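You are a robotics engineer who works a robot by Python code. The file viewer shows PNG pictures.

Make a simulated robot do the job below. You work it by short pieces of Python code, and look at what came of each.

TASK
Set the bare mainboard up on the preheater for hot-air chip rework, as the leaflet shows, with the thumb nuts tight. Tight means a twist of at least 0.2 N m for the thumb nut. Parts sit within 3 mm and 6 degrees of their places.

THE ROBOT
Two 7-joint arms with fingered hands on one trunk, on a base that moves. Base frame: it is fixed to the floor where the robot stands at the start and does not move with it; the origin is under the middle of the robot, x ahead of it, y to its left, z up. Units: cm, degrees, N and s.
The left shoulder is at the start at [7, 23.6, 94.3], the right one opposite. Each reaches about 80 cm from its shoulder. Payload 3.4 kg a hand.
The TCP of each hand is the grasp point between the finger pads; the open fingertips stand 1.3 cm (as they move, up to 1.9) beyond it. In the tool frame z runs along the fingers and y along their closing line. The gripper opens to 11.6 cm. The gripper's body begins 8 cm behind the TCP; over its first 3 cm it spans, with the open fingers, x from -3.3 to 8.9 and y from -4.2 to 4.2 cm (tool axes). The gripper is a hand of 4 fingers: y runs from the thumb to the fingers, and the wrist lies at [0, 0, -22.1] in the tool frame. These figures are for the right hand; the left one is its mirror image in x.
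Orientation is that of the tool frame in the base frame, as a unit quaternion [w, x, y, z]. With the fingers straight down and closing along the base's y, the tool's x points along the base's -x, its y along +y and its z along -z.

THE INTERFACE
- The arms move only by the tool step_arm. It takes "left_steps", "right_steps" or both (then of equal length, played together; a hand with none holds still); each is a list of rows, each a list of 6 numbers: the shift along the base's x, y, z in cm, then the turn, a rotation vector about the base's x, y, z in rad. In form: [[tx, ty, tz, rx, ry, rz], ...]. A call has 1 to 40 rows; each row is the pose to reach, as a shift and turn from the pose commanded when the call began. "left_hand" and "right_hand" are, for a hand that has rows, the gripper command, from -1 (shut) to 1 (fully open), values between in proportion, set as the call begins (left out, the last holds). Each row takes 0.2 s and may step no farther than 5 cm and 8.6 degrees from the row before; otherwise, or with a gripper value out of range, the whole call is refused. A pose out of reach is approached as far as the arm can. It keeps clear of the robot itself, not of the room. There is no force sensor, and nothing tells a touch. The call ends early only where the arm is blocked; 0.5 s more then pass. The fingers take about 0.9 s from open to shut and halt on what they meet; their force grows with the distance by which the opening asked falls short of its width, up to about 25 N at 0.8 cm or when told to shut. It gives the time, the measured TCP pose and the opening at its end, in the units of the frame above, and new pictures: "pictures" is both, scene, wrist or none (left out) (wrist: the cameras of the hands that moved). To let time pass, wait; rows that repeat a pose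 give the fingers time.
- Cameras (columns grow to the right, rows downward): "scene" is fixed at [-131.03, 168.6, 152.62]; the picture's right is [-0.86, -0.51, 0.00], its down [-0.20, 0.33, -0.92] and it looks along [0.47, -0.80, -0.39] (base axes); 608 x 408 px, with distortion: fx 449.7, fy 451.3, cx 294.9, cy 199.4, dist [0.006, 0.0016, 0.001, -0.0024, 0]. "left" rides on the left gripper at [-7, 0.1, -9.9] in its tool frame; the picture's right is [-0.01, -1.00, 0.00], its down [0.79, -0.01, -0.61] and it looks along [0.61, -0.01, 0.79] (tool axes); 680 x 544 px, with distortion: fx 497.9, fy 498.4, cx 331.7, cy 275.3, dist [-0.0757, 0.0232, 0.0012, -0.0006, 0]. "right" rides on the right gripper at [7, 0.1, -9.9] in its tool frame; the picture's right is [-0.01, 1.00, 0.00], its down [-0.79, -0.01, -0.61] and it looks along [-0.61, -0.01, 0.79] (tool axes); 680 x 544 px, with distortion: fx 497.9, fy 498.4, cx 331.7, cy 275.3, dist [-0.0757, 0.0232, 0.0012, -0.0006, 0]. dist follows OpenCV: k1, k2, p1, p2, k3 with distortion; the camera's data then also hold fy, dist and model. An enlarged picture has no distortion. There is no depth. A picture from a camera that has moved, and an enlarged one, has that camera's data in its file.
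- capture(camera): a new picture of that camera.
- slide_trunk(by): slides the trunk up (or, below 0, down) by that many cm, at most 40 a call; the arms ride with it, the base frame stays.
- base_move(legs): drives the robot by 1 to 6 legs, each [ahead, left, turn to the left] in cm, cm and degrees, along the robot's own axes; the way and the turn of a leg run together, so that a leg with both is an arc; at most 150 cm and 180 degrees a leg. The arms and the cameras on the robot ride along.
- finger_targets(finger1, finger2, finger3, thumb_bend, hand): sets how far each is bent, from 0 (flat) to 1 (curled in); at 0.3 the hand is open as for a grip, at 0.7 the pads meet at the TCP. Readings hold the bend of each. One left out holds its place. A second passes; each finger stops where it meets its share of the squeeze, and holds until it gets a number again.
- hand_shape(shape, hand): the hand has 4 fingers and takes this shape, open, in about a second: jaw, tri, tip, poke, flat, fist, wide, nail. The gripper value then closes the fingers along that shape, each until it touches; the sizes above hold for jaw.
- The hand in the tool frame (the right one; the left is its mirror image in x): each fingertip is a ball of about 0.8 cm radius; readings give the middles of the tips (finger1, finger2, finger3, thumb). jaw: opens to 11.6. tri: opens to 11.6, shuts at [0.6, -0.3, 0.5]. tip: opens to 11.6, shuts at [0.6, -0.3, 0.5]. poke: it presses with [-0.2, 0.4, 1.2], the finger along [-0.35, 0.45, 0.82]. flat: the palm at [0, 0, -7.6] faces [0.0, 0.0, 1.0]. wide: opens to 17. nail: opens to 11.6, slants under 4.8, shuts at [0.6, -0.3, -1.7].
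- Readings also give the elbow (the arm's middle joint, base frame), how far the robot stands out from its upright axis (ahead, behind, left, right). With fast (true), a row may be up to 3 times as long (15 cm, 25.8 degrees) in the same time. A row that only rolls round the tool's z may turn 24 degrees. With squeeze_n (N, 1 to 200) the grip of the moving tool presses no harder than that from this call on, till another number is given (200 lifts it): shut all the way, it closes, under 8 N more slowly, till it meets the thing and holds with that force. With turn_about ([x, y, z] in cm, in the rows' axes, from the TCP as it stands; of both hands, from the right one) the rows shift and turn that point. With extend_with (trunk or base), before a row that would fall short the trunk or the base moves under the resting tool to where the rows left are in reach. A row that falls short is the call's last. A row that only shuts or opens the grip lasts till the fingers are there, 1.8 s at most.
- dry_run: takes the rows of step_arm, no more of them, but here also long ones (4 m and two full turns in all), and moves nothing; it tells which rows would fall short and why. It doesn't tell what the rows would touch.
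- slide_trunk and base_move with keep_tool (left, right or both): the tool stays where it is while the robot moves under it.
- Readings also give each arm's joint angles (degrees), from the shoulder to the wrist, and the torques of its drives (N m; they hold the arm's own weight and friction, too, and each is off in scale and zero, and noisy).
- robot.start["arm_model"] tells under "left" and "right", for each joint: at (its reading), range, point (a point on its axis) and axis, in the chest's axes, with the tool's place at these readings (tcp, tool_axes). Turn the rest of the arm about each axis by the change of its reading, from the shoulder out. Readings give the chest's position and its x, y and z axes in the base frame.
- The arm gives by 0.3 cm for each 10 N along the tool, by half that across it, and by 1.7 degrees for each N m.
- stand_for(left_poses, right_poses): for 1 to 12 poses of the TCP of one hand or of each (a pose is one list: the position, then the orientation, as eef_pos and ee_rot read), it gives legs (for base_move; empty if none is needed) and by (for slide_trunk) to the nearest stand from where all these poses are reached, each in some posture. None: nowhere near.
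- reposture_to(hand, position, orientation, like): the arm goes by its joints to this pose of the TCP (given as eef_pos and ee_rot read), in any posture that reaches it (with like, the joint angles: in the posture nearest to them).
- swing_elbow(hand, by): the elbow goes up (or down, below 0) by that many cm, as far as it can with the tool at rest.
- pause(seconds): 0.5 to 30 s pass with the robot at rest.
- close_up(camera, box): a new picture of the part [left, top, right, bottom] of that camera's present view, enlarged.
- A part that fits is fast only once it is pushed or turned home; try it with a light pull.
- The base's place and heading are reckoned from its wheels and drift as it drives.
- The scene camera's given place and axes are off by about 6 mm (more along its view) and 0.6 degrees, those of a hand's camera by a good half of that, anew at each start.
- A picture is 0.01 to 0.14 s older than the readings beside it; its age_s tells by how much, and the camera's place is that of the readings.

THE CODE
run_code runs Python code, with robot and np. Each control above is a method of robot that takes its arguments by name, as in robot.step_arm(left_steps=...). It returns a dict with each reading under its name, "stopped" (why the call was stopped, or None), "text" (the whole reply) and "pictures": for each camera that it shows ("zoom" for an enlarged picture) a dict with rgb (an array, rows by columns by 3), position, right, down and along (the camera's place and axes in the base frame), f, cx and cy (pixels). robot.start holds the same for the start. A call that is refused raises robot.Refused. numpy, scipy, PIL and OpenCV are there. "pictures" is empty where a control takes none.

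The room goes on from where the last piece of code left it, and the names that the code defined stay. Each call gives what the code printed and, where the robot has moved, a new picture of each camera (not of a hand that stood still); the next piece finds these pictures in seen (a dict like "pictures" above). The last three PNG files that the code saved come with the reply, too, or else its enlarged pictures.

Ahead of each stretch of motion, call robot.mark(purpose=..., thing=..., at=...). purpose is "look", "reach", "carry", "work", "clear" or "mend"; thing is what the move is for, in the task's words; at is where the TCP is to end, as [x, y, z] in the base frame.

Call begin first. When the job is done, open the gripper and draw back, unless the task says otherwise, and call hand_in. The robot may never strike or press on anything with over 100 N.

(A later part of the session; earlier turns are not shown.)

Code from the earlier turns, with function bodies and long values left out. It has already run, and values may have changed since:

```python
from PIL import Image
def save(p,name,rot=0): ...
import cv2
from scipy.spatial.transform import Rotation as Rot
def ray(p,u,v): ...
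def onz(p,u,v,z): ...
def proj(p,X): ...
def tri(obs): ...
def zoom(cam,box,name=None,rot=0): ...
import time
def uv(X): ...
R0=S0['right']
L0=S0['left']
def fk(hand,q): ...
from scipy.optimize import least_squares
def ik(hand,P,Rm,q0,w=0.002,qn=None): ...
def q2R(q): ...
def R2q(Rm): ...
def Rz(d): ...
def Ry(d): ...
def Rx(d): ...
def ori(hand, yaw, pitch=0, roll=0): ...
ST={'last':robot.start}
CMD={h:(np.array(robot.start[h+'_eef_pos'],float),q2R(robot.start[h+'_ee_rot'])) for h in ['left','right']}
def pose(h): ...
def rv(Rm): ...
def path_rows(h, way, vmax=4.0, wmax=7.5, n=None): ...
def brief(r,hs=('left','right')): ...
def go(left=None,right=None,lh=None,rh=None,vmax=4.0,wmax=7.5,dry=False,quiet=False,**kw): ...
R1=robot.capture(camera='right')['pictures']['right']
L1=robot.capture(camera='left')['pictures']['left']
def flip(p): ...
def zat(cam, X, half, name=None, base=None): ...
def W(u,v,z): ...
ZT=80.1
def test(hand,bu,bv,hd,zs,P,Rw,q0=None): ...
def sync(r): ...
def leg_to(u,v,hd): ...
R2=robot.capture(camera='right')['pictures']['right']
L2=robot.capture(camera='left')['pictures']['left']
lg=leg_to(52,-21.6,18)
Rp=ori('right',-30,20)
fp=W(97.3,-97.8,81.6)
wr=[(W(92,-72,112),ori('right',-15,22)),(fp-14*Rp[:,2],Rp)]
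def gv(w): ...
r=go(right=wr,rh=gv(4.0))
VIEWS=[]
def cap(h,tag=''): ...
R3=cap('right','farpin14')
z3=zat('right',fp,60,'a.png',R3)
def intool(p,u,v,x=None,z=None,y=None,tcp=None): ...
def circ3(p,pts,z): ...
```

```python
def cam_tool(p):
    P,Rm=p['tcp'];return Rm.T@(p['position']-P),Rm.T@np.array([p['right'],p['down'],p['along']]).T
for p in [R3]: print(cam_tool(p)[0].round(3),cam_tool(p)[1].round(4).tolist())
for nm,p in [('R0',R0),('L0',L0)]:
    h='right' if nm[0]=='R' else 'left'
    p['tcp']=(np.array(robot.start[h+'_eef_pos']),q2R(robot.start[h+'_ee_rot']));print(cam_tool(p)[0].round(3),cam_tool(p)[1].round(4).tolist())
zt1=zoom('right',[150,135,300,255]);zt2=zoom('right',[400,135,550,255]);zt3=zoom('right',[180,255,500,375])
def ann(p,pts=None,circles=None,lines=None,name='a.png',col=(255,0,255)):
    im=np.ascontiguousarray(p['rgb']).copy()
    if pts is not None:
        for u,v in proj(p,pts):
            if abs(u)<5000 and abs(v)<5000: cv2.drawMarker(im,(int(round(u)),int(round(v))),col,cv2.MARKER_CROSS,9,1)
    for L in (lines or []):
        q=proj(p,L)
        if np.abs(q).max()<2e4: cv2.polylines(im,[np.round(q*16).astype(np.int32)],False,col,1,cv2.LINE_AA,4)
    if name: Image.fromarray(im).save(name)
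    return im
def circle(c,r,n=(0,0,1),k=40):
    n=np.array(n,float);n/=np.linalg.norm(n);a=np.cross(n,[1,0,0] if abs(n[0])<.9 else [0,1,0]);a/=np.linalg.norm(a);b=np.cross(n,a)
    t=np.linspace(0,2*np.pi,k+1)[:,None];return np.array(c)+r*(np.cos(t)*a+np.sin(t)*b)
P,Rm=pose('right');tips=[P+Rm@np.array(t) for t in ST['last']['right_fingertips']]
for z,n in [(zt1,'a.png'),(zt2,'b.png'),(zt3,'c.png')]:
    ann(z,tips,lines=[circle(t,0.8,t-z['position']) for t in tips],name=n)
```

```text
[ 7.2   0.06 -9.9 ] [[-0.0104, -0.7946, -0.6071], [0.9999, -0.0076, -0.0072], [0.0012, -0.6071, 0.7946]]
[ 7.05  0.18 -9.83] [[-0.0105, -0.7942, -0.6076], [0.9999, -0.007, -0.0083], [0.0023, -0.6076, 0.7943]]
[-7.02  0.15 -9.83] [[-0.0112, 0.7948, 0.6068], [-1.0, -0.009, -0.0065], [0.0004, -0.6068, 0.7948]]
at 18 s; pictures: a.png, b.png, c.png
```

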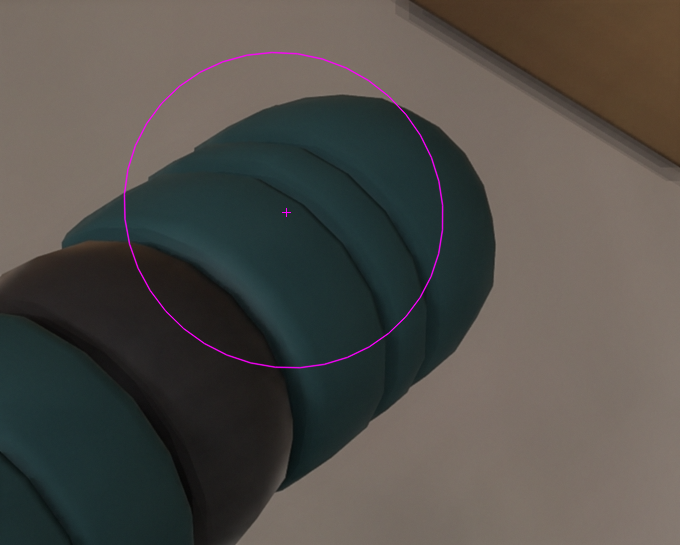

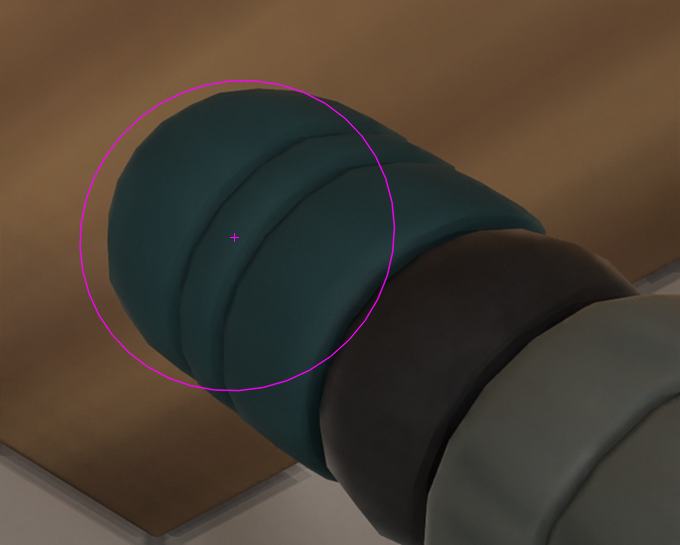

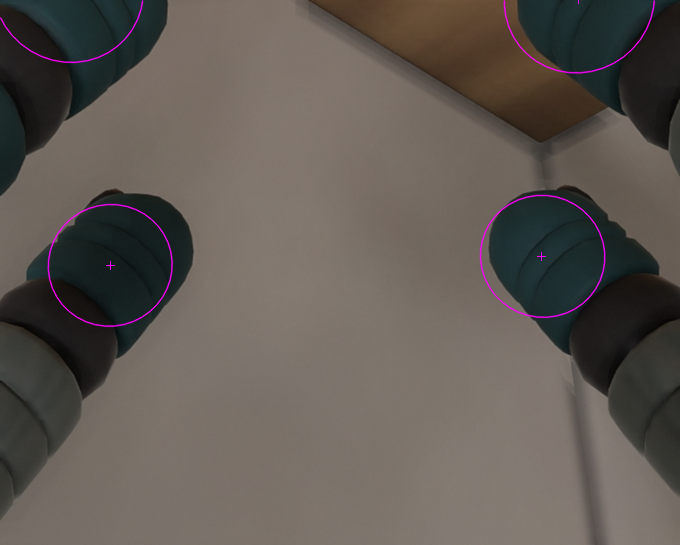

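```python
r=robot.capture(camera='right');print(r.keys());print(r['text'])
p=r['pictures']['right'];print(p['position'].tolist(),R3['position'].tolist(),seen['right']['position'].tolist(),zt1['position'].tolist())
print(p['along'].tolist(),R3['along'].tolist())
print(ST['last']['right_eef_pos'],ST['last']['right_ee_rot'])
print([m for m in dir(robot) if not m.startswith('_')])
r=robot.dry_run(right_steps=[[0,0,0,0,0,0]]);print(r.keys())
```

```text
dict_keys(['stopped', 'text', 'taken', 'pictures'])
taken
[109.88, -55.46, 101.61] [109.88, -55.46, 101.61] [109.88, -55.46, 101.61] [109.88, -55.46, 101.61]
[0.7271, -0.4266, -0.5379] [0.7271, -0.4266, -0.5379]
[118.66, -60.58, 94.78] [0.169, 0.256, 0.951, -0.043]
['Refused', 'start']
dict_keys(['stopped', 'text', 'every row is in reach', 'right fingertips at the last pose, as now bent (base frame)', 'pictures'])
at 18 s; pictures: scene
```

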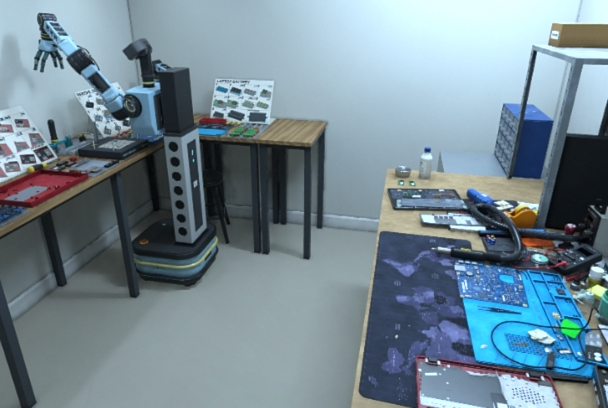

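```python
def ct(p,P,Rm): 
    C=Rm.T@np.array([p['right'],p['down'],p['along']]).T
    return (Rm.T@(p['position']-P)).round(3),Rot.from_matrix(C).as_euler('xyz',degrees=True).round(2)
print('R3 cmd',ct(R3,*CMD['right']));print('R3 read',ct(R3,*R3['tcp']))
print('R1 cmd',ct(R1,np.array([48,-17,114]),ori('right',-8,25)))
print('R1 read',ct(R1,np.array([47.96,-17.06,113.96]),Rot.from_rotvec(np.radians([-.02,-.01,.13])).as_matrix()@ori('right',-8,25)))
print('R0 read',ct(R0,*R0['tcp']))
print('R2 read',ct(R2,np.array([83.54,-13.93,124.94]),q2R([0.216,-0.081,0.973,0.016])))
print('L1 cmd',ct(L1,np.array([46,21.5,113]),ori('left',-3,12)))
print('L1 read',ct(L1,np.array([46,21.53,113.04]),Rot.from_rotvec(np.radians([-.01,.28,-.11])).as_matrix()@ori('left',-3,12)))
print('L0 read',ct(L0,*L0['tcp']))
print('L2 read',ct(L2,np.array([70.12,22.34,124.05]),q2R([-0.012,0.987,0.124,0.102])))
```

```text
R3 cmd (array([ 7.16,  0.04, -9.9 ]), array([-37.46,   0.16,  90.77]))
R3 read (array([ 7.2 ,  0.06, -9.9 ]), array([-37.38,  -0.07,  90.59]))
R1 cmd (array([ 7.12,  0.07, -9.98]), array([-37.34,  -0.1 ,  90.43]))
R1 read (array([  7.07,   0.16, -10.01]), array([-37.33,  -0.13,  90.56]))
R0 read (array([ 7.05,  0.18, -9.83]), array([-37.42,  -0.13,  90.6 ]))
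R2 read (array([ 6.86,  0.03, -9.95]), array([-37.35,   0.08,  90.55]))
L1 cmd (array([-6.88, -0.06, -9.96]), array([-37.16,  -0.16, -90.51]))
L1 read (array([-6.94, -0.01, -9.89]), array([-37.44,  -0.11, -90.61]))
L0 read (array([-7.02,  0.15, -9.83]), array([-37.36,  -0.02, -90.64]))
L2 read (array([-6.96,  0.03, -9.87]), array([-37.35,   0.15, -90.61]))
at 18 s; pictures: none, as the robot has not moved
```

```python
NOM={'right':(np.array([7.04,0.09,-9.9]),Rot.from_euler('xyz',[-37.37,0,90.58],degrees=True).as_matrix()),
     'left':(np.array([-6.98,0.06,-9.87]),Rot.from_euler('xyz',[-37.37,0,-90.6],degrees=True).as_matrix())}
HE={h:(NOM[h][0].copy(),NOM[h][1].copy()) for h in NOM}
def Cmat(p): return np.array([p['right'],p['down'],p['along']],float).T
def ortho(M):
    u,s,vt=np.linalg.svd(M);return u@vt
def withpose(p,o,C):
    q=dict(p);s=-1 if p.get('flipped') else 1
    q['position']=np.array(o);q['right']=s*C[:,0];q['down']=s*C[:,1];q['along']=C[:,2];return q
_flip=flip
def flip(p):
    q=_flip(p);q['flipped']=not p.get('flipped',False);return q
def tcp_from_cam(p,h):
    C=ortho(Cmat(p))
    if p.get('flipped'): C=C@np.diag([-1,-1,1])
    Rm=C@NOM[h][1].T;return np.array(p['position'])-Rm@NOM[h][0],Rm
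def atpose(p,h,P,Rm): return withpose(p,P+Rm@HE[h][0],Rm@HE[h][1])
def toolcam(p,h): return withpose(p,HE[h][0],HE[h][1])
TIPOBS={'right':[(zt1,342,247,[1.92,-2.79,.49]),(zt2,262,241,[1.92,2.79,.49]),(zt3,131,254,[-1.92,-2.82,.48]),(zt3,549,250,[-1.92,2.82,.48])]}
def f(x):
    o=NOM['right'][0]+x[:3];C=Rot.from_rotvec(np.radians(x[3:])).as_matrix()@NOM['right'][1];res=[]
    for p,u,v,X in TIPOBS['right']:
        res+=list((proj(withpose(p,o,C),X)[0]-[u,v])/p['f']*12/0.03)
    return np.r_[res,x[:3]/0.3,x[3:]/0.35]
s=least_squares(f,np.zeros(6));print(s.x,s.fun)
HE['right']=(NOM['right'][0]+s.x[:3],Rot.from_rotvec(np.radians(s.x[3:])).as_matrix()@NOM['right'][1])
def avgpose(lst):
    P=np.mean([a[0] for a in lst],0);Rm=ortho(sum(a[1] for a in lst));return P,Rm
def cap(h,tag=''):
    p=robot.capture(camera=h)['pictures'][h];p['tcp']=pose(h);p['hand']=h;p['tag']=tag;p['base']=ST['last']['robot x, y, heading'];p['cmd']=CMD[h]
    p['tcpcam']=tcp_from_cam(p,h);p['est']=avgpose([p['tcp'],p['tcpcam']]);p['zooms']=[]
    q=atpose(p,h,*p['est']);VIEWS.append(q);return q
def zv(view,X,half,name=None):
    z=zat(view['hand'],X,half,name,view);z=atpose(z,view['hand'],*view['est']);z['view']=view;view['zooms'].append(z);return z
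VIEWS.clear()
R3=cap('right','farpin14');z3=zv(R3,fp,60)
c,rr,e=circ3(z3,[(246,412),(268,453),(325,472),(380,453),(403,412)],ZT);print(c,rr,uv(c))
PIN={'right':np.array([1.92,0,0.5]),'left':np.array([-1.92,0,0.5])}
Rp=ori('right',-44,20)
g=c+[0,0,1.15];G=g-Rp@PIN['right']
go(right=[(G-5*Rp[:,2],Rp),(G,Rp)],dry=True)
```

```text
[ 0.44 -0.27 -0.3   0.02 -0.32 -0.08] [ 0.15 -1.2  -0.98 -1.14  0.84  1.11  0.05  1.62  1.48 -0.89 -0.99  0.04 -0.91 -0.24]
[122.62 -62.71  80.1 ] 0.708554100337922 [ 97.24 -97.53  80.1 ]
4 rows right hand would fall short: row 4 (row 4: the arm is stretched; short by 0.9 cm and 0.0 degrees; no clear posture reaches the last pose from here; it does with the base 10.0 cm ahead and 0.0 to the left; it does with the tool turned by [-10.0, -11.0, 0.0] degrees about the base axes; with extend_with the robot looks for a place from which the rows are in reach)
right fingertips at the last pose, as now bent (base frame): [[124.5, -60.8, 81.3], [127.0, -63.2, 82.7], [123.1, -67.3, 82.7], [120.6, -64.8, 81.3]]
at 18 s; pictures: scene, 072_zoom.png
```

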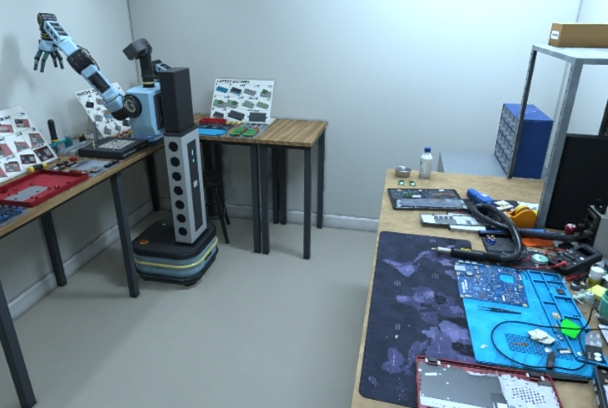

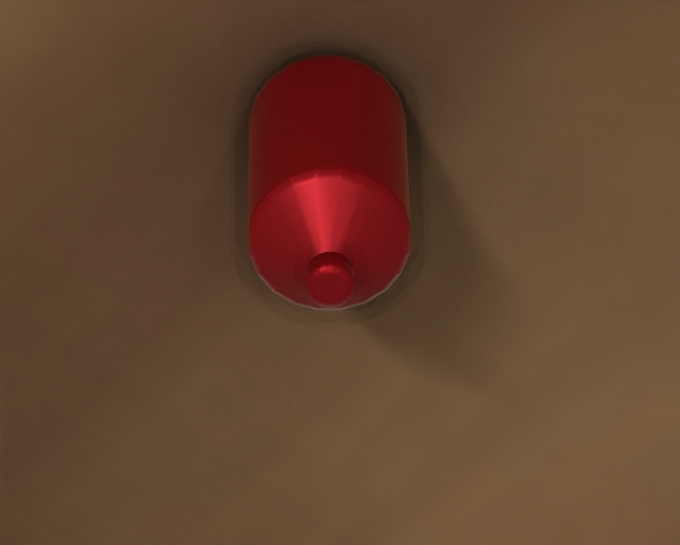

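```python
c,rr,e=circ3(z3,[(x+26,y+16) for x,y in [(246,412),(268,453),(325,472),(380,453),(403,412)]],ZT);print(c,rr,uv(c))
Rp=ori('right',-41,28)
g=c+[0,0,1.15];G=g-Rp@PIN['right']
r=go(right=[(G-5*Rp[:,2],Rp),(G+0.6*Rp[:,2],Rp)],dry=True)
if 'every row' in r['text']:
    r=go(right=[(G-5*Rp[:,2],Rp)],rh=gv(3.2),vmax=3.5)
    print(r['right_fingertips'])
    R4=cap('right','farpin5');z4=zv(R4,c+[0,0,1.1],70)
    ann(z4,lines=[circle(c,0.7),circle(c+[0,0,1.57],0.7),circle(c+[0,0,2.27],0.18)],name='a.png')
```

```text
[122.37 -62.83  80.1 ] 0.7052063746940556 [ 96.97 -97.57  80.1 ]
4 rows every row is in reach
right fingertips at the last pose, as now bent (base frame): [[124.3, -61.0, 80.8], [126.8, -63.2, 82.6], [123.2, -67.4, 82.6], [120.6, -65.2, 80.8]]
t 20.4 stopped None
right [121.76 -62.33  87.18] err [ 0.06 -0.09  0.17] rot err [ 0.04  0.18 -0.04] w 3.22 q [122.1, 83.3, -124.5, 60.0, 77.7, -66.6, -52.3]
[[1.9, 2.33, 0.47], [-1.92, 2.39, 0.48], [-1.83, -2.45, 0.58], [1.86, -2.42, 0.45]]
at 20 s; pictures: scene, right, a.png
```

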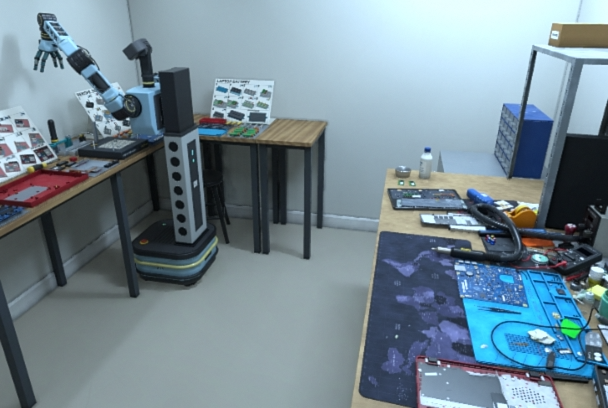

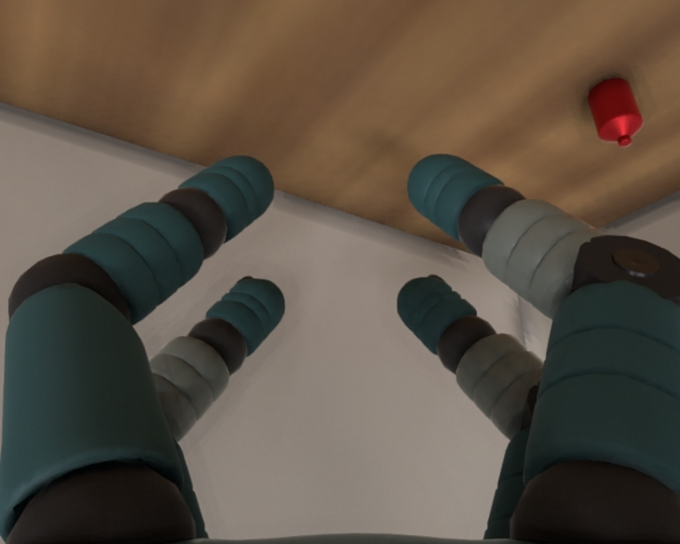

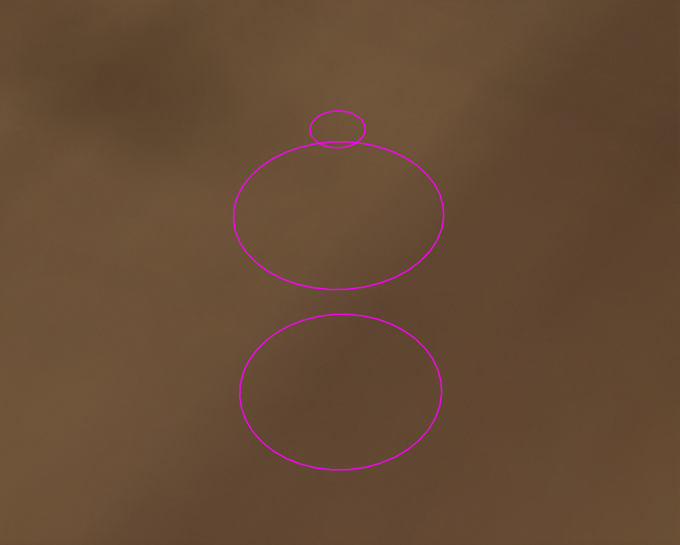

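```python
print('wall',uv(onz(R4,0,105,ZT)),uv(onz(R4,340,207,ZT)),uv(onz(R4,670,193,ZT)))
print('pin',uv(onz(R4,608,96,ZT)))
print(ST['last']['text'])
z4=zv(R4,onz(R4,612,110,81),60,'a.png')
zoom('scene',[130,100,200,150],'b.png');
```

```text
wall [  87.05 -104.33   80.1 ] [ 101.03 -104.13   80.1 ] [113.4  -95.24  80.1 ]
pin [105.25 -93.2   80.1 ]
clock: 20.4
left_eef_pos: [93.94, 29.58, 124.01]
left_ee_rot: [-0.014, 0.987, 0.126, 0.103]
left_gripper_width: 11.58
left_shape: jaw
left_bend: [0.3, 0.3, 0.3, 0.3]
left_fingertips: [[-1.9, 6.58, 0.51], [1.89, 6.65, 0.54], [1.85, -6.59, 0.51], [-1.99, -6.56, 0.45]]
left_joint angles: [157.0, 24.6, -124.8, 59.6, -44.2, 109.4, 114.7]
left_joint torques: [8.16, -2.15, 3.31, -3.2, -0.09, -0.14, 0.03]
left_elbow: [64.21, 32.08, 128.69]
right_eef_pos: [121.76, -62.33, 87.18]
right_ee_rot: [0.225, 0.34, 0.909, -0.085]
right_gripper_width: 3.22
right_shape: tip
right_bend: [0.59, 0.59, 0.59, 0.59]
right_fingertips: [[1.9, 2.33, 0.47], [-1.92, 2.39, 0.48], [-1.83, -2.45, 0.58], [1.86, -2.42, 0.45]]
right_joint angles: [122.1, 83.3, -124.5, 60.0, 77.7, -66.6, -52.3]
right_joint torques: [7.2, -11.64, 5.51, -0.02, -0.25, 0.28, 0.02]
right_elbow: [83.81, -49.08, 106.86]
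right joints allow a turn about the tool's z of: [220.0, -120.0]
trunk travel left (down, up): [-56.0, 38.0]
robot x, y, heading: [56.55, -4.45, 17.5]
stands out: [50.2, 26.3, 40.3, 78.7]
chest position: [56.92, -4.78, 105.31]
chest axes: [[0.953, 0.3029, -0.0021], [-0.3029, 0.953, 0.0014], [0.0024, -0.0007, 1.0]]
at 20 s; pictures: a.png, b.png
```

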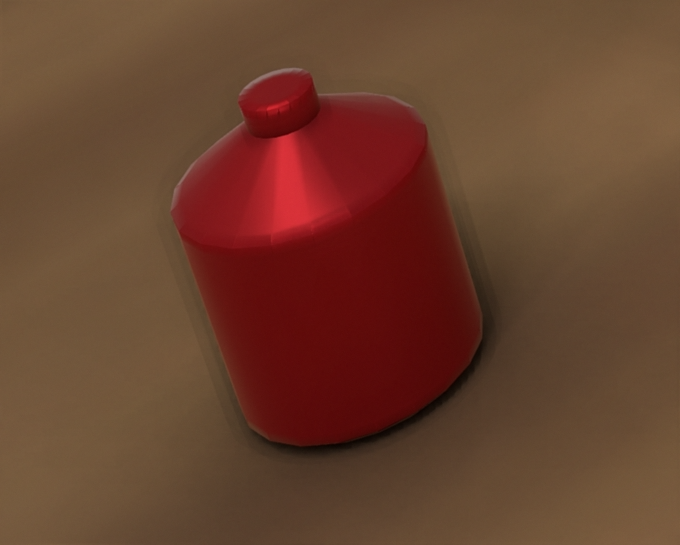

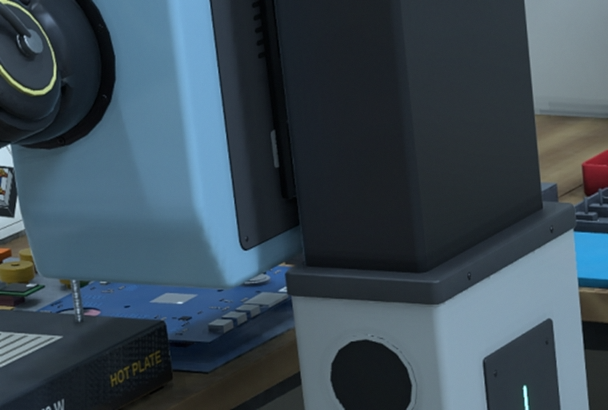

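```python
c,rr,e=circ3(z4,[(250,428),(297,446),(350,441),(410,413),(462,372),(482,338)],ZT);print(c,rr,e,uv(c))
for z in [81.5,81.67,81.9]: print(circ3(z4,[(171,214),(190,243),(250,250),(330,232),(400,185),(428,137),(412,104),(370,92),(205,160)],z))
print(onz(z4,277,91,82.37))
g=c+[0,0,1.15]
for t in [30,33,36,40]:
    Rp=ori('right',-30,t);G=g-Rp@PIN['right']
    r=robot.dry_run(right_steps=path_rows('right',[(G-4*Rp[:,2],Rp),(G+0.5*Rp[:,2],Rp)]));print(t,r['text'][:150])
```

```text
[128.74 -56.07  80.1 ] 0.696377605455822 [-0.    0.    0.01 -0.01 -0.    0.01] [105.12 -93.11  80.1 ]
(array([128.98, -56.09,  81.5 ]), np.float64(0.7107409126849636), array([ 0.01,  0.02, -0.  ,  0.01, -0.02, -0.01,  0.01,  0.02, -0.03]))
(array([128.73, -56.07,  81.67]), np.float64(0.6999083629913169), array([ 0.01,  0.02, -0.  ,  0.01, -0.02, -0.01,  0.01,  0.02, -0.03]))
(array([128.41, -56.05,  81.9 ]), np.float64(0.6852525605090329), array([ 0.01,  0.02, -0.  ,  0.01, -0.02, -0.01,  0.01,  0.02, -0.03]))
[128.6  -56.06  82.37]
30 every row is in reach
right fingertips at the last pose, as now bent (base frame): [[130.1, -54.2, 80.9], [132.9, -55.8, 82.8], [130.5, -60.0, 82.8], 
33 every row is in reach
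right fingertips at the last pose, as now bent (base frame): [[130.1, -54.2, 80.9], [132.8, -55.8, 83.0], [130.4, -59.9, 83.0], 
36 every row is in reach
right fingertips at the last pose, as now bent (base frame): [[130.1, -54.2, 80.9], [132.8, -55.7, 83.2], [130.4, -59.9, 83.2], 
40 every row is in reach
right fingertips at the last pose, as now bent (base frame): [[130.1, -54.2, 81.0], [132.6, -55.7, 83.4], [130.2, -59.8, 83.4],
at 20 s; pictures: scene
```

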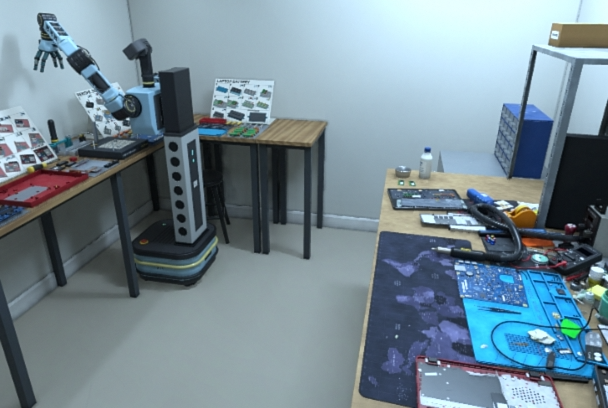

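```python
Rp=ori('right',-30,31);G=g-Rp@PIN['right']
robot.mark(purpose='reach',thing='far support pin',at=G.round(1).tolist())
r=go(right=[(G-3.5*Rp[:,2],Rp)],vmax=3.0)
R5=cap('right','farpin3');z5=zv(R5,c+[0,0,1.1],70)
def pinlines(c): return [circle(c,0.7),circle(c+[0,0,1.57],0.7),circle(c+[0,0,2.27],0.18)]
ann(z5,lines=pinlines(c),name='a.png');
```

```text
t 21.7 stopped None
right [128.2  -55.81  85.79] err [-0.18  0.05  0.12] rot err [-0.15  0.03 -0.25] w 3.22 q [111.5, 72.2, -123.1, 54.7, 85.8, -56.6, -56.3]
at 22 s; pictures: scene, right, a.png
```

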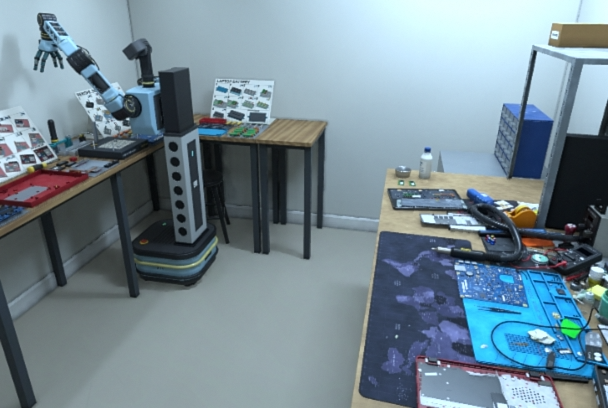

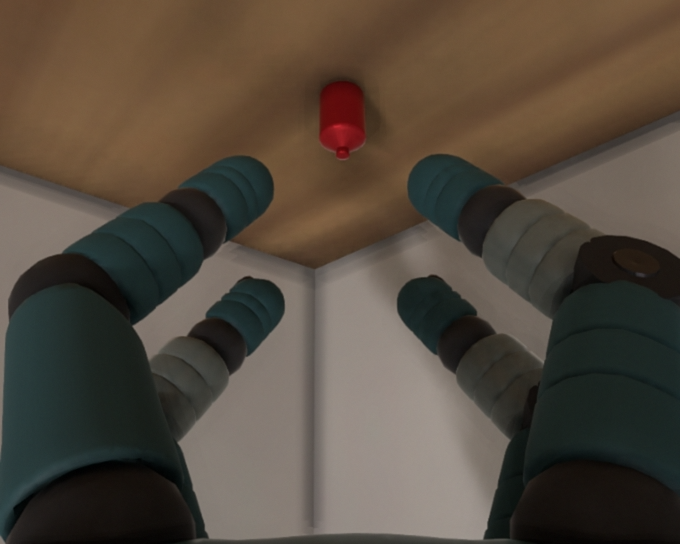

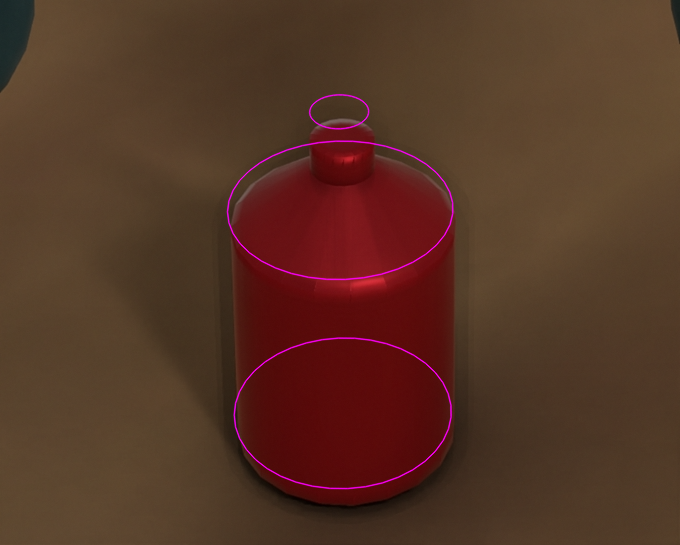

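```python
print(tri([(z4,277,91),(z5,342,134)]))
for z in [79.9,80.0,80.1]: print(circ3(z5,[(238,432),(262,480),(345,505),(428,478),(454,432)],z))
c2=circ3(z5,[(238,432),(262,480),(345,505),(428,478),(454,432)],80.0)[0]
G=c2+[0,0,1.2]-Rp@PIN['right']
r=go(right=[(G,Rp)],vmax=1.5)
R6=cap('right','farpin0');z6=zv(R6,c2+[0,0,1.2],110)
ann(z6,pts=[R6['est'][0]+R6['est'][1]@PIN['right']],lines=pinlines(c2),name='a.png');
```

```text
(array([128.69, -56.06,  82.27]), [0.031088324462817514, 0.03108832446281388])
(array([128.8 , -56.12,  79.9 ]), np.float64(0.7045443855994858), array([-0.  ,  0.01, -0.01,  0.  ,  0.  ]))
(array([128.7 , -56.06,  80.  ]), np.float64(0.6980157578843555), array([-0.  ,  0.01, -0.01,  0.  ,  0.  ]))
(array([128.6 , -56.01,  80.1 ]), np.float64(0.6914871301324665), array([-0.  ,  0.01, -0.01,  0.  ,  0.  ]))
t 22.9 stopped None
right [129.86 -56.81  82.74] err [-0.04 -0.05  0.12] rot err [-0.1 -0.1 -0.1] w 3.22 q [101.4, 66.1, -121.1, 43.1, 94.2, -51.1, -61.9]
at 23 s; pictures: scene, right, a.png
```

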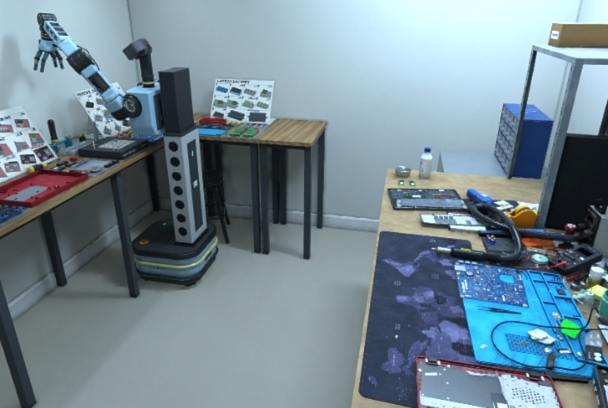

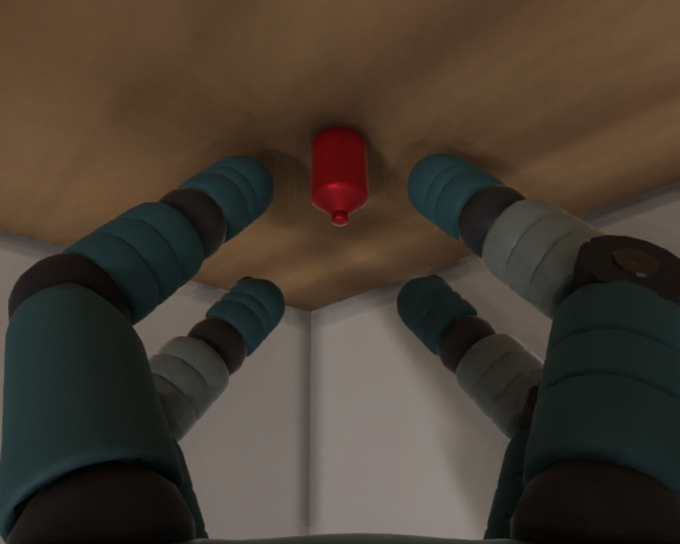

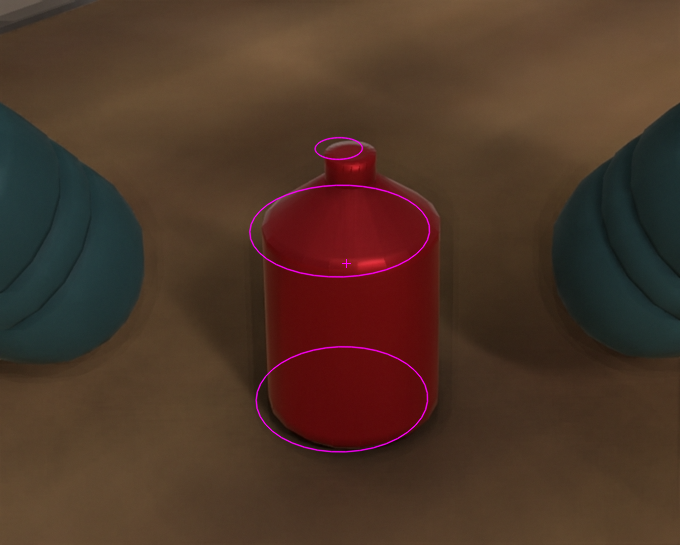

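```python
G2=G+[0,0,-0.22]
def hold(h,val,n=1,**kw):
    r=robot.step_arm(**{h+'_steps':[[0,0,0,0,0,0]]*n,h+'_hand':val},**kw);ST['last']=r
    print('t',r['clock'],r['stopped'],'w',r[h+'_gripper_width'],r[h+'_fingertips'],r[h+'_bend']);return r
r=go(right=[(G2,Rp)],quiet=True)
r=hold('right',-1,squeeze_n=8)
R7=cap('right','farpin grip');z7=zv(R7,c2+[0,0,1.2],110,'a.png')
```

```text
t 25.3 None w 0.69 [[1.86, 1.37, 0.57], [-1.9, 0.72, 0.49], [-1.86, -0.65, 0.52], [1.88, -1.3, 0.51]] [0.66, 0.7, 0.7, 0.66]
at 25 s; pictures: scene, right, a.png
```

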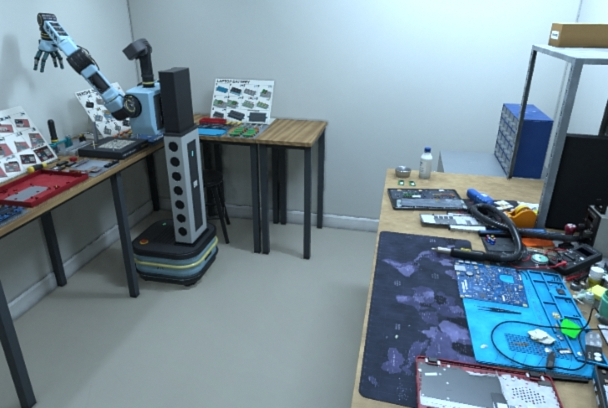

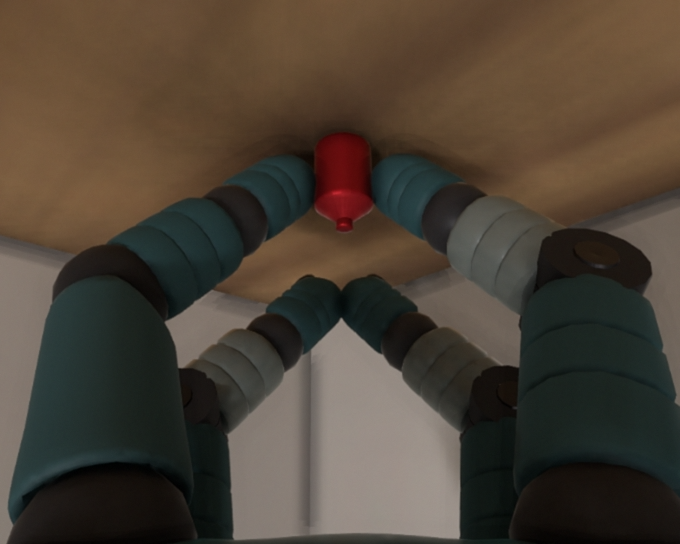

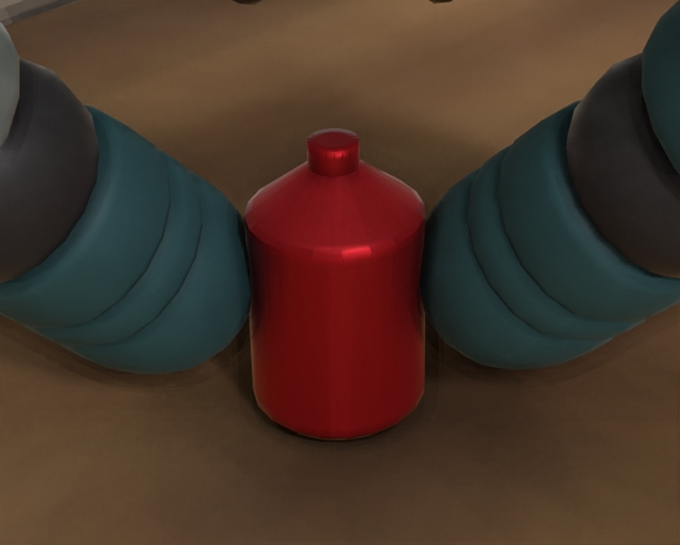

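```python
qr=[130,40,-120,90,120,-80,-50];ql=[130,40,-120,90,-60,80,120]
def T(h,u,v,z,hd,t=0): return (h,W(u,v,z),ori(h,18+hd,t))
tg={'ringFL':T('right',68.5,-3,87.5,20,31),'ringBR':T('right',76.5,-12,87.5,20,31),'pin2':T('right',79,-57.7,82.5,-10,31),
'board':T('right',69,-33.5,83,90),'board-90':T('right',69,-33.5,83,-90),'boardP':T('right',71.3,-7.5,88,90),'boardP-90':T('right',71.3,-7.5,88,-90),'boardUp':T('right',71.3,-7.5,95,90),
'clamp':T('right',88.5,-26,82,90),'clamp-90':T('right',88.5,-26,82,-90),'BL':T('right',76.8,3.8,88,90),'BL-90':T('right',76.8,3.8,88,-90),'FR':T('right',65.8,-18.7,88,90),'FRup':T('right',65.8,-18.7,95,0),
'rail2':T('left',95.5,-2,81.8,-90),'railL':T('left',69,3.8,87,0),'railLup':T('left',69,3.8,94,0),'railR':T('left',73.5,-18.7,87,-180)}
for zs in [105.3,113]:
    print(zs)
    for n,(h,P,Rw) in tg.items():
        q0=list(qr if h=='right' else ql)
        hd=np.degrees(np.arctan2(*( (-Rw[:,0] if h=='right' else Rw[:,0])[[1,0]])))-18
        if hd>120: hd-=360
        q0[6]=(-50-hd) if h=='right' else (120+hd)
        print(' ',n,*test(h,38.5,-13.5,18,zs,P,Rw,q0))
```

```text
105.3
  ringFL [ 125.   -5. -102.  123.   81.  -69.   22.] 0.0 [ 68. -32. 120.]
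  ringBR [ 119.   21. -108.  130.   73.  -67.    5.] 0.0 [ 69. -44. 117.]
  pin2 [ 113.  113. -116.  131.   64.  -65.  -57.] 0.0 [ 38. -63. 101.]
  board [ 132.   62. -133.  143.   98.  -73. -108.] 0.0 [ 57. -60. 114.]
  board-90 [ 132.   62. -133.  143.   98.  -73.   72.] 0.0 [ 57. -60. 114.]
  boardP [ 129.    2. -113.  105.  127.  -64.  -94.] 0.0 [ 67. -35. 122.]
  boardP-90 [ 129.    2. -113.  105.  127.  -64.   86.] 0.0 [ 67. -35. 122.]
  boardUp [ 136.    4. -108.  101.  135.  -72.  -98.] 0.0 [ 65. -36. 124.]
  clamp [ 115.   26. -126.   91.  114.  -68. -127.] 0.0 [ 69. -47. 115.]
  clamp-90 [ 115.   26. -126.   91.  114.  -68.   53.] 0.0 [ 69. -47. 115.]
  BL [ 118.  -22. -112.   65.  129.  -75. -104.] 0.0 [ 67. -25. 116.]
  BL-90 [ 118.  -22. -112.   65.  129.  -75.   76.] 0.0 [ 67. -25. 116.]
  FR [ 137.   24. -116.  134.  122.  -61.  -89.] 0.0 [ 64. -46. 124.]
  FRup [ 145.   28. -111.  129.  134.  -70.   -6.] 0.0 [ 61. -48. 126.]
  rail2 [ 107.   15. -124.   65.  -61.   72.   40.] 0.0 [ 72.  15. 112.]
  railL [ 138.   55. -129.  141.  -71.   73.  164.] 0.0 [ 58.  31. 117.]
  railLup [ 146.   56. -122.  137.  -58.   82.  160.] 0.0 [ 56.  31. 119.]
  railR [ 128.    2. -116.  103.  -53.   63.   -8.] 0.0 [ 68.   9. 121.]
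113
  ringFL [ 104.   -7. -108.  121.   62.  -77.   25.] 0.0 [ 72. -31. 119.]
  ringBR [ 101.   20. -112.  129.   54.  -71.    9.] 0.0 [ 72. -44. 117.]
  pin2 [ 108.  109. -128.  126.   53.  -51.  -50.] 0.0 [ 39. -64. 109.]
  board [ 118.   58. -138.  140.   82.  -64. -102.] 0.0 [ 60. -59. 119.]
  board-90 [ 118.   58. -138.  140.   82.  -64.   78.] 0.0 [ 60. -59. 119.]
  boardP [ 120.   -2. -118.  106.  116.  -57.  -88.] 0.0 [ 70. -34. 126.]
  boardP-90 [ 120.   -2. -118.  106.  116.  -57.   92.] 0.0 [ 70. -34. 126.]
  boardUp [ 129.    1. -113.  105.  126.  -63.  -93.] 0.0 [ 67. -35. 129.]
  clamp [ 106.   24. -129.   88.  108.  -60. -126.] 0.0 [ 71. -46. 119.]
  clamp-90 [ 106.   24. -129.   88.  108.  -60.   54.] 0.0 [ 71. -46. 119.]
  BL [ 106.  -22. -113.   65.  117.  -71. -100.] 0.0 [ 69. -24. 119.]
  BL-90 [ 106.  -22. -113.   65.  117.  -71.   80.] 0.0 [ 69. -24. 119.]
  FR [ 123.   20. -121.  135.  102.  -57.  -78.] 0.0 [ 68. -44. 126.]
  FRup [ 137.   24. -117.  134.  121.  -60.    2.] 0.0 [ 64. -46. 131.]
  rail2 [  99.   13. -126.   62.  -64.   65.   40.] 0.0 [ 72.  14. 116.]
  railL [ 125.   52. -134.  141.  -88.   65.  170.] 0.0 [ 62.  30. 122.]
  railLup [ 137.   55. -129.  141.  -72.   72.  164.] 0.0 [ 59.  31. 125.]
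  railR [ 119.   -1. -121.  103.  -64.   56.   -2.] 0.0 [ 70.   7. 125.]
at 25 s; pictures: none, as the robot has not moved
```

```python
robot.mark(purpose='carry',thing='support pin to its ring on the preheater',at=W(69,-3,87.5).round(1).tolist())
wr=[(G2+[0,0,3],Rp),(W(97,-85,93),ori('right',-22,31)),(W(92,-60,101),ori('right',8,28))]
r=robot.dry_run(right_steps=path_rows('right',wr));print(r['text'][:200])
if 'every row' in r['text']:
    r=go(right=wr,vmax=3.5)
    l1=leg_to(43,-20,19)
    x,y,h0=ST['last']['robot x, y, heading'];sv=ST['last'];ST['last']=dict(sv);ST['last']['robot x, y, heading']=list(W(43,-20,19));l2=leg_to(37.5,-12.5,21);ST['last']=sv
    print(l1,l2)
    r=robot.base_move(legs=[l1,l2]);sync(r);print(r['stopped'],uv(np.array(r['robot x, y, heading'])),uv(CMD['right'][0]),uv(CMD['left'][0]))
    R8=cap('right','B0');L8=cap('left','B0')
```

```text
every row is in reach
right fingertips at the last pose, as now bent (base frame): [[104.3, -27.5, 99.8], [107.7, -27.7, 101.5], [107.9, -29.1, 101.5], [104.7, -30.2, 99.8]]
t 28.5 stopped None
right [105.85 -28.88 101.11] err [-0.19 -0.25  0.11] rot err [-0.28 -0.34 -0.15] w 0.73 q [131.9, 94.7, -96.2, 129.8, 90.0, -99.3, -46.7]
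[-9.399850600101637, 1.7481923788414777, 1.5] [-5.235169106572355, 7.68776873327491, 2.0]
None [ 37.16 -13.08  21.3 ] [ 79.11 -48.44 101.07] [ 82.22  11.11 123.99]
at 31 s; pictures: scene, right, left
```

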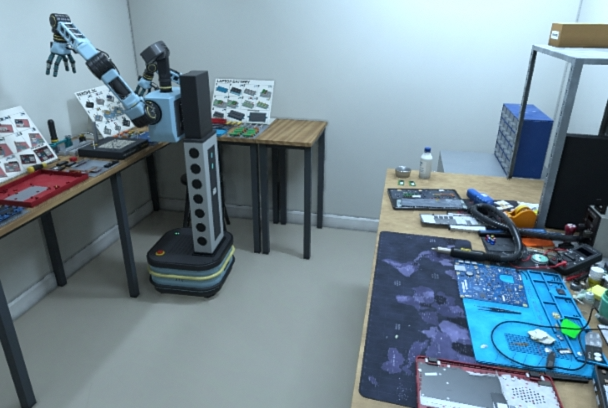

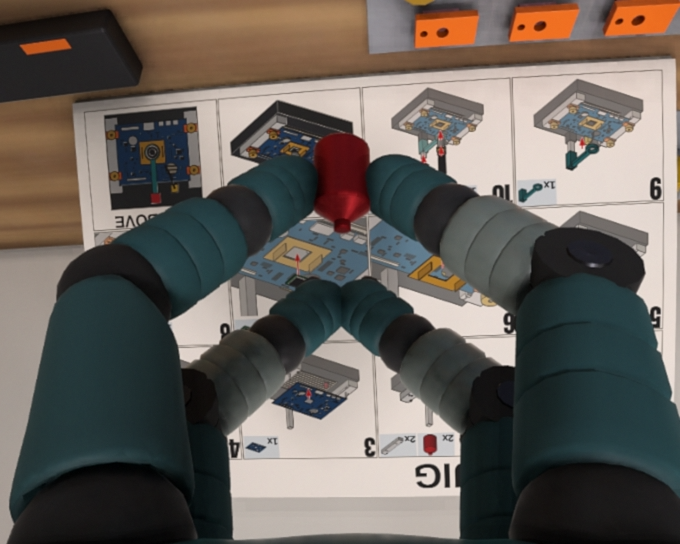

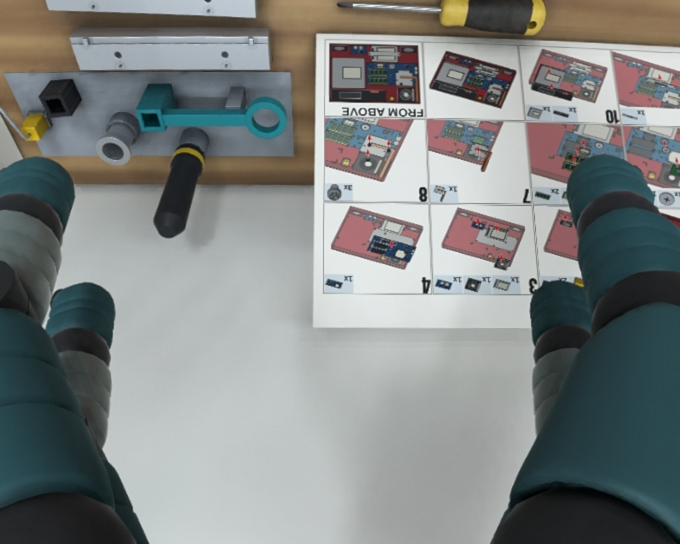

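```python
Rq=ori('right',18+20,31)
ringFL=W(67.9,-3.3,84.7)
G=ringFL+[0,0,1.05]-Rq@PIN['right']
wr=[(W(74,-22,101),ori('right',18+8,30)),(G+[0,0,7]-W(2,0.7,0),Rq)]
wl=[(W(74,16,103),ori('left',18-90,-5))]
r=go(left=wl,right=wr,dry=True)
if 'every row' in r['text']:
    r=go(left=wl,right=wr)
    R9=cap('right','ring7');L9=cap('left','obs1')
```

```text
13 rows every row is in reach
left fingertips at the last pose, as now bent (base frame): [[58.4, 37.9, 102.6], [59.6, 34.3, 102.3], [72.2, 38.4, 102.3], [71.0, 42.0, 102.6]]
right fingertips at the last pose, as now bent (base frame): [[63.1, 17.4, 92.8], [66.1, 18.9, 94.8], [66.8, 18.0, 94.8], [64.6, 15.5, 92.9]]
t 35.2 stopped None
left [ 65.34  38.13 103.05] err [-0.09  0.05  0.05] rot err [-0.11  0.19 -0.24] w 11.58 q [149.4, 58.4, -120.4, 112.5, -58.9, 103.6, 44.9]
right [65.09 17.44 94.07] err [ 0.09  0.03 -0.1 ] rot err [-0.33 -0.   -0.19] w 0.57 q [129.1, 5.1, -93.0, 125.7, 91.9, -75.7, 16.3]
at 35 s; pictures: scene, right, left
```

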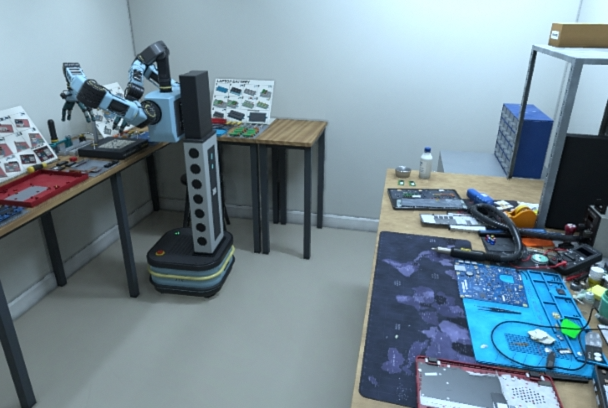

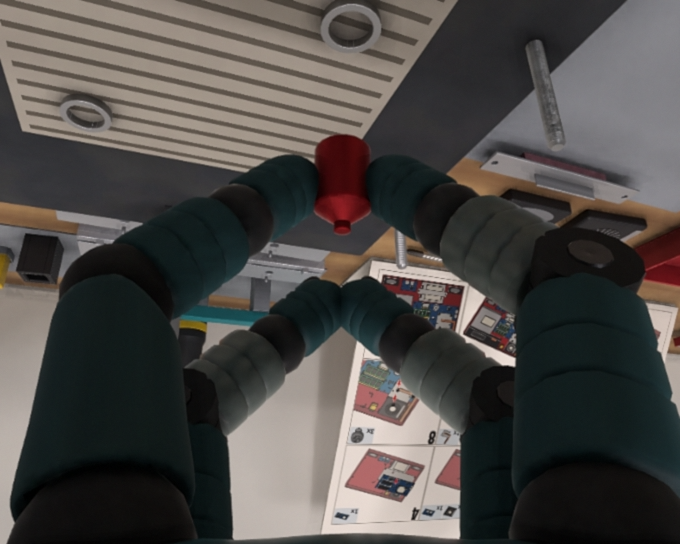

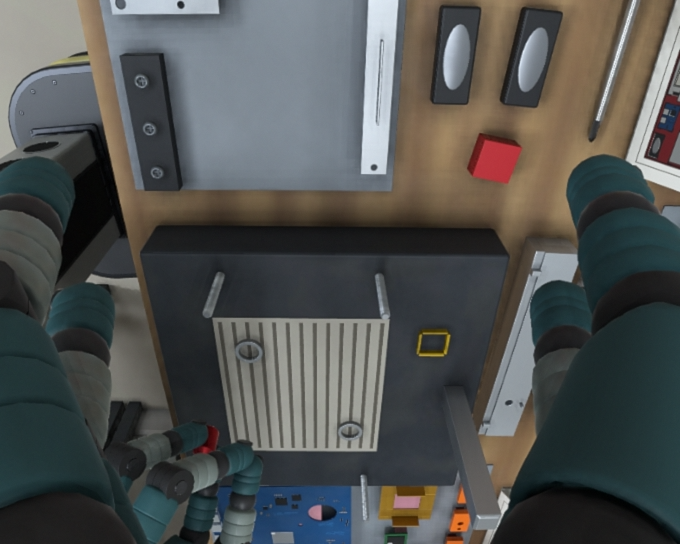

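```python
def mosaic(h,nx=3,ny=3,F=1500.):
    Wd,Hd=680,544;Wm,Hm=2160,1720;cx,cy=Wm/2-0.5,Hm/2-0.5
    acc=np.zeros((Hm,Wm,3),np.float32);wt=np.zeros((Hm,Wm),np.float32)
    for j in range(ny):
        for i in range(nx):
            box=[max(0,int(i*Wd/nx)-6),max(0,int(j*Hd/ny)-5),min(Wd,int((i+1)*Wd/nx)+6),min(Hd,int((j+1)*Hd/ny)+5)]
            z=zoom(h,box);s=F/z['f']
            M=np.array([[s,0,cx-s*z['cx']],[0,s,cy-s*z['cy']]])
            hh,ww=z['rgb'].shape[:2]
            w=np.minimum(np.minimum(np.arange(ww),ww-1-np.arange(ww))[None,:],np.minimum(np.arange(hh),hh-1-np.arange(hh))[:,None]).astype(np.float32)
            w=np.clip(w-1,0,15)
            w=cv2.warpAffine(w,M,(Wm,Hm));im=cv2.warpAffine(z['rgb'],M,(Wm,Hm),flags=cv2.INTER_CUBIC)
            acc+=im*w[...,None];wt+=w
    return (acc/np.maximum(wt,1e-3)[...,None]).astype(np.uint8),F,cx,cy
VW={}
def shoot(h,name):
    t0=time.time()
    p=robot.capture(camera=h)['pictures'][h]
    rgb,F,cx,cy=mosaic(h)
    a=pose(h);b=tcp_from_cam(p,h)
    v=dict(name=name,hand=h,rgb=rgb,f=F,cx=cx,cy=cy,read=a,readcam=b,est=avgpose([a,b]),cmd=CMD[h],stand=ST.get('stand',0),tips=np.array(ST['last'][h+'_fingertips']),plain=p,obs={})
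    setpose(v,*v['est']);VW[name]=v
    return v
def setpose(v,P,Rm):
    h=v['hand'];v['P']=P;v['R']=Rm;C=Rm@HE[h][1]
    v['position']=P+Rm@HE[h][0];v['right']=C[:,0];v['down']=C[:,1];v['along']=C[:,2]
def pj(v,X):
    X=np.atleast_2d(X)-v['position'];z=X@v['along']
    return np.stack([v['cx']+v['f']*(X@v['right'])/z,v['cy']+v['f']*(X@v['down'])/z],1)
CR={}
def crop(v,X,size,name='a.png',lines=None,pts=None,px=680,asp=0.8,save_it=True):
    # upright crop about the 3D point X (or a pixel), size cm wide (or px wide)
    if len(X)==3:
        c=pj(v,X)[0];w=size*v['f']/((np.array(X)-v['position'])@v['along'])
    else: c=np.array(X,float);w=size
    s=px/w;Hh=int(px*asp)
    M=np.array([[-s,0,(px-1)/2+s*c[0]],[0,-s,(Hh-1)/2+s*c[1]]])
    src=v['rgb'] if s>0.7 else cv2.GaussianBlur(v['rgb'],(0,0),0.4/s)
    q=dict(rgb=cv2.warpAffine(src,M,(px,Hh),flags=cv2.INTER_CUBIC),f=v['f']*s,cx=M[0,2]-s*v['cx'],cy=M[1,2]-s*v['cy'],position=v['position'],right=-v['right'],down=-v['down'],along=v['along'],flipped=True,view=v,M=M)
    if name: 
        ann(q,pts=pts,lines=lines,name=name);CR[name[0]]=q
    return q
def up(q,x,y):
    # crop pixel -> (view,u,v)
    M=q['M'];return (q['view'],(x-M[0,2])/M[0,0],(y-M[1,2])/M[1,1])
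t0=time.time()
vR=shoot('right','R9');vL=shoot('left','L9');print(time.time()-t0)
crop(vL,W(72,-6,84.7),26,'a.png');crop(vR,(1080,300),1500,'b.png');
```

```text
16.927337408065796
at 35 s; pictures: a.png, b.png
```

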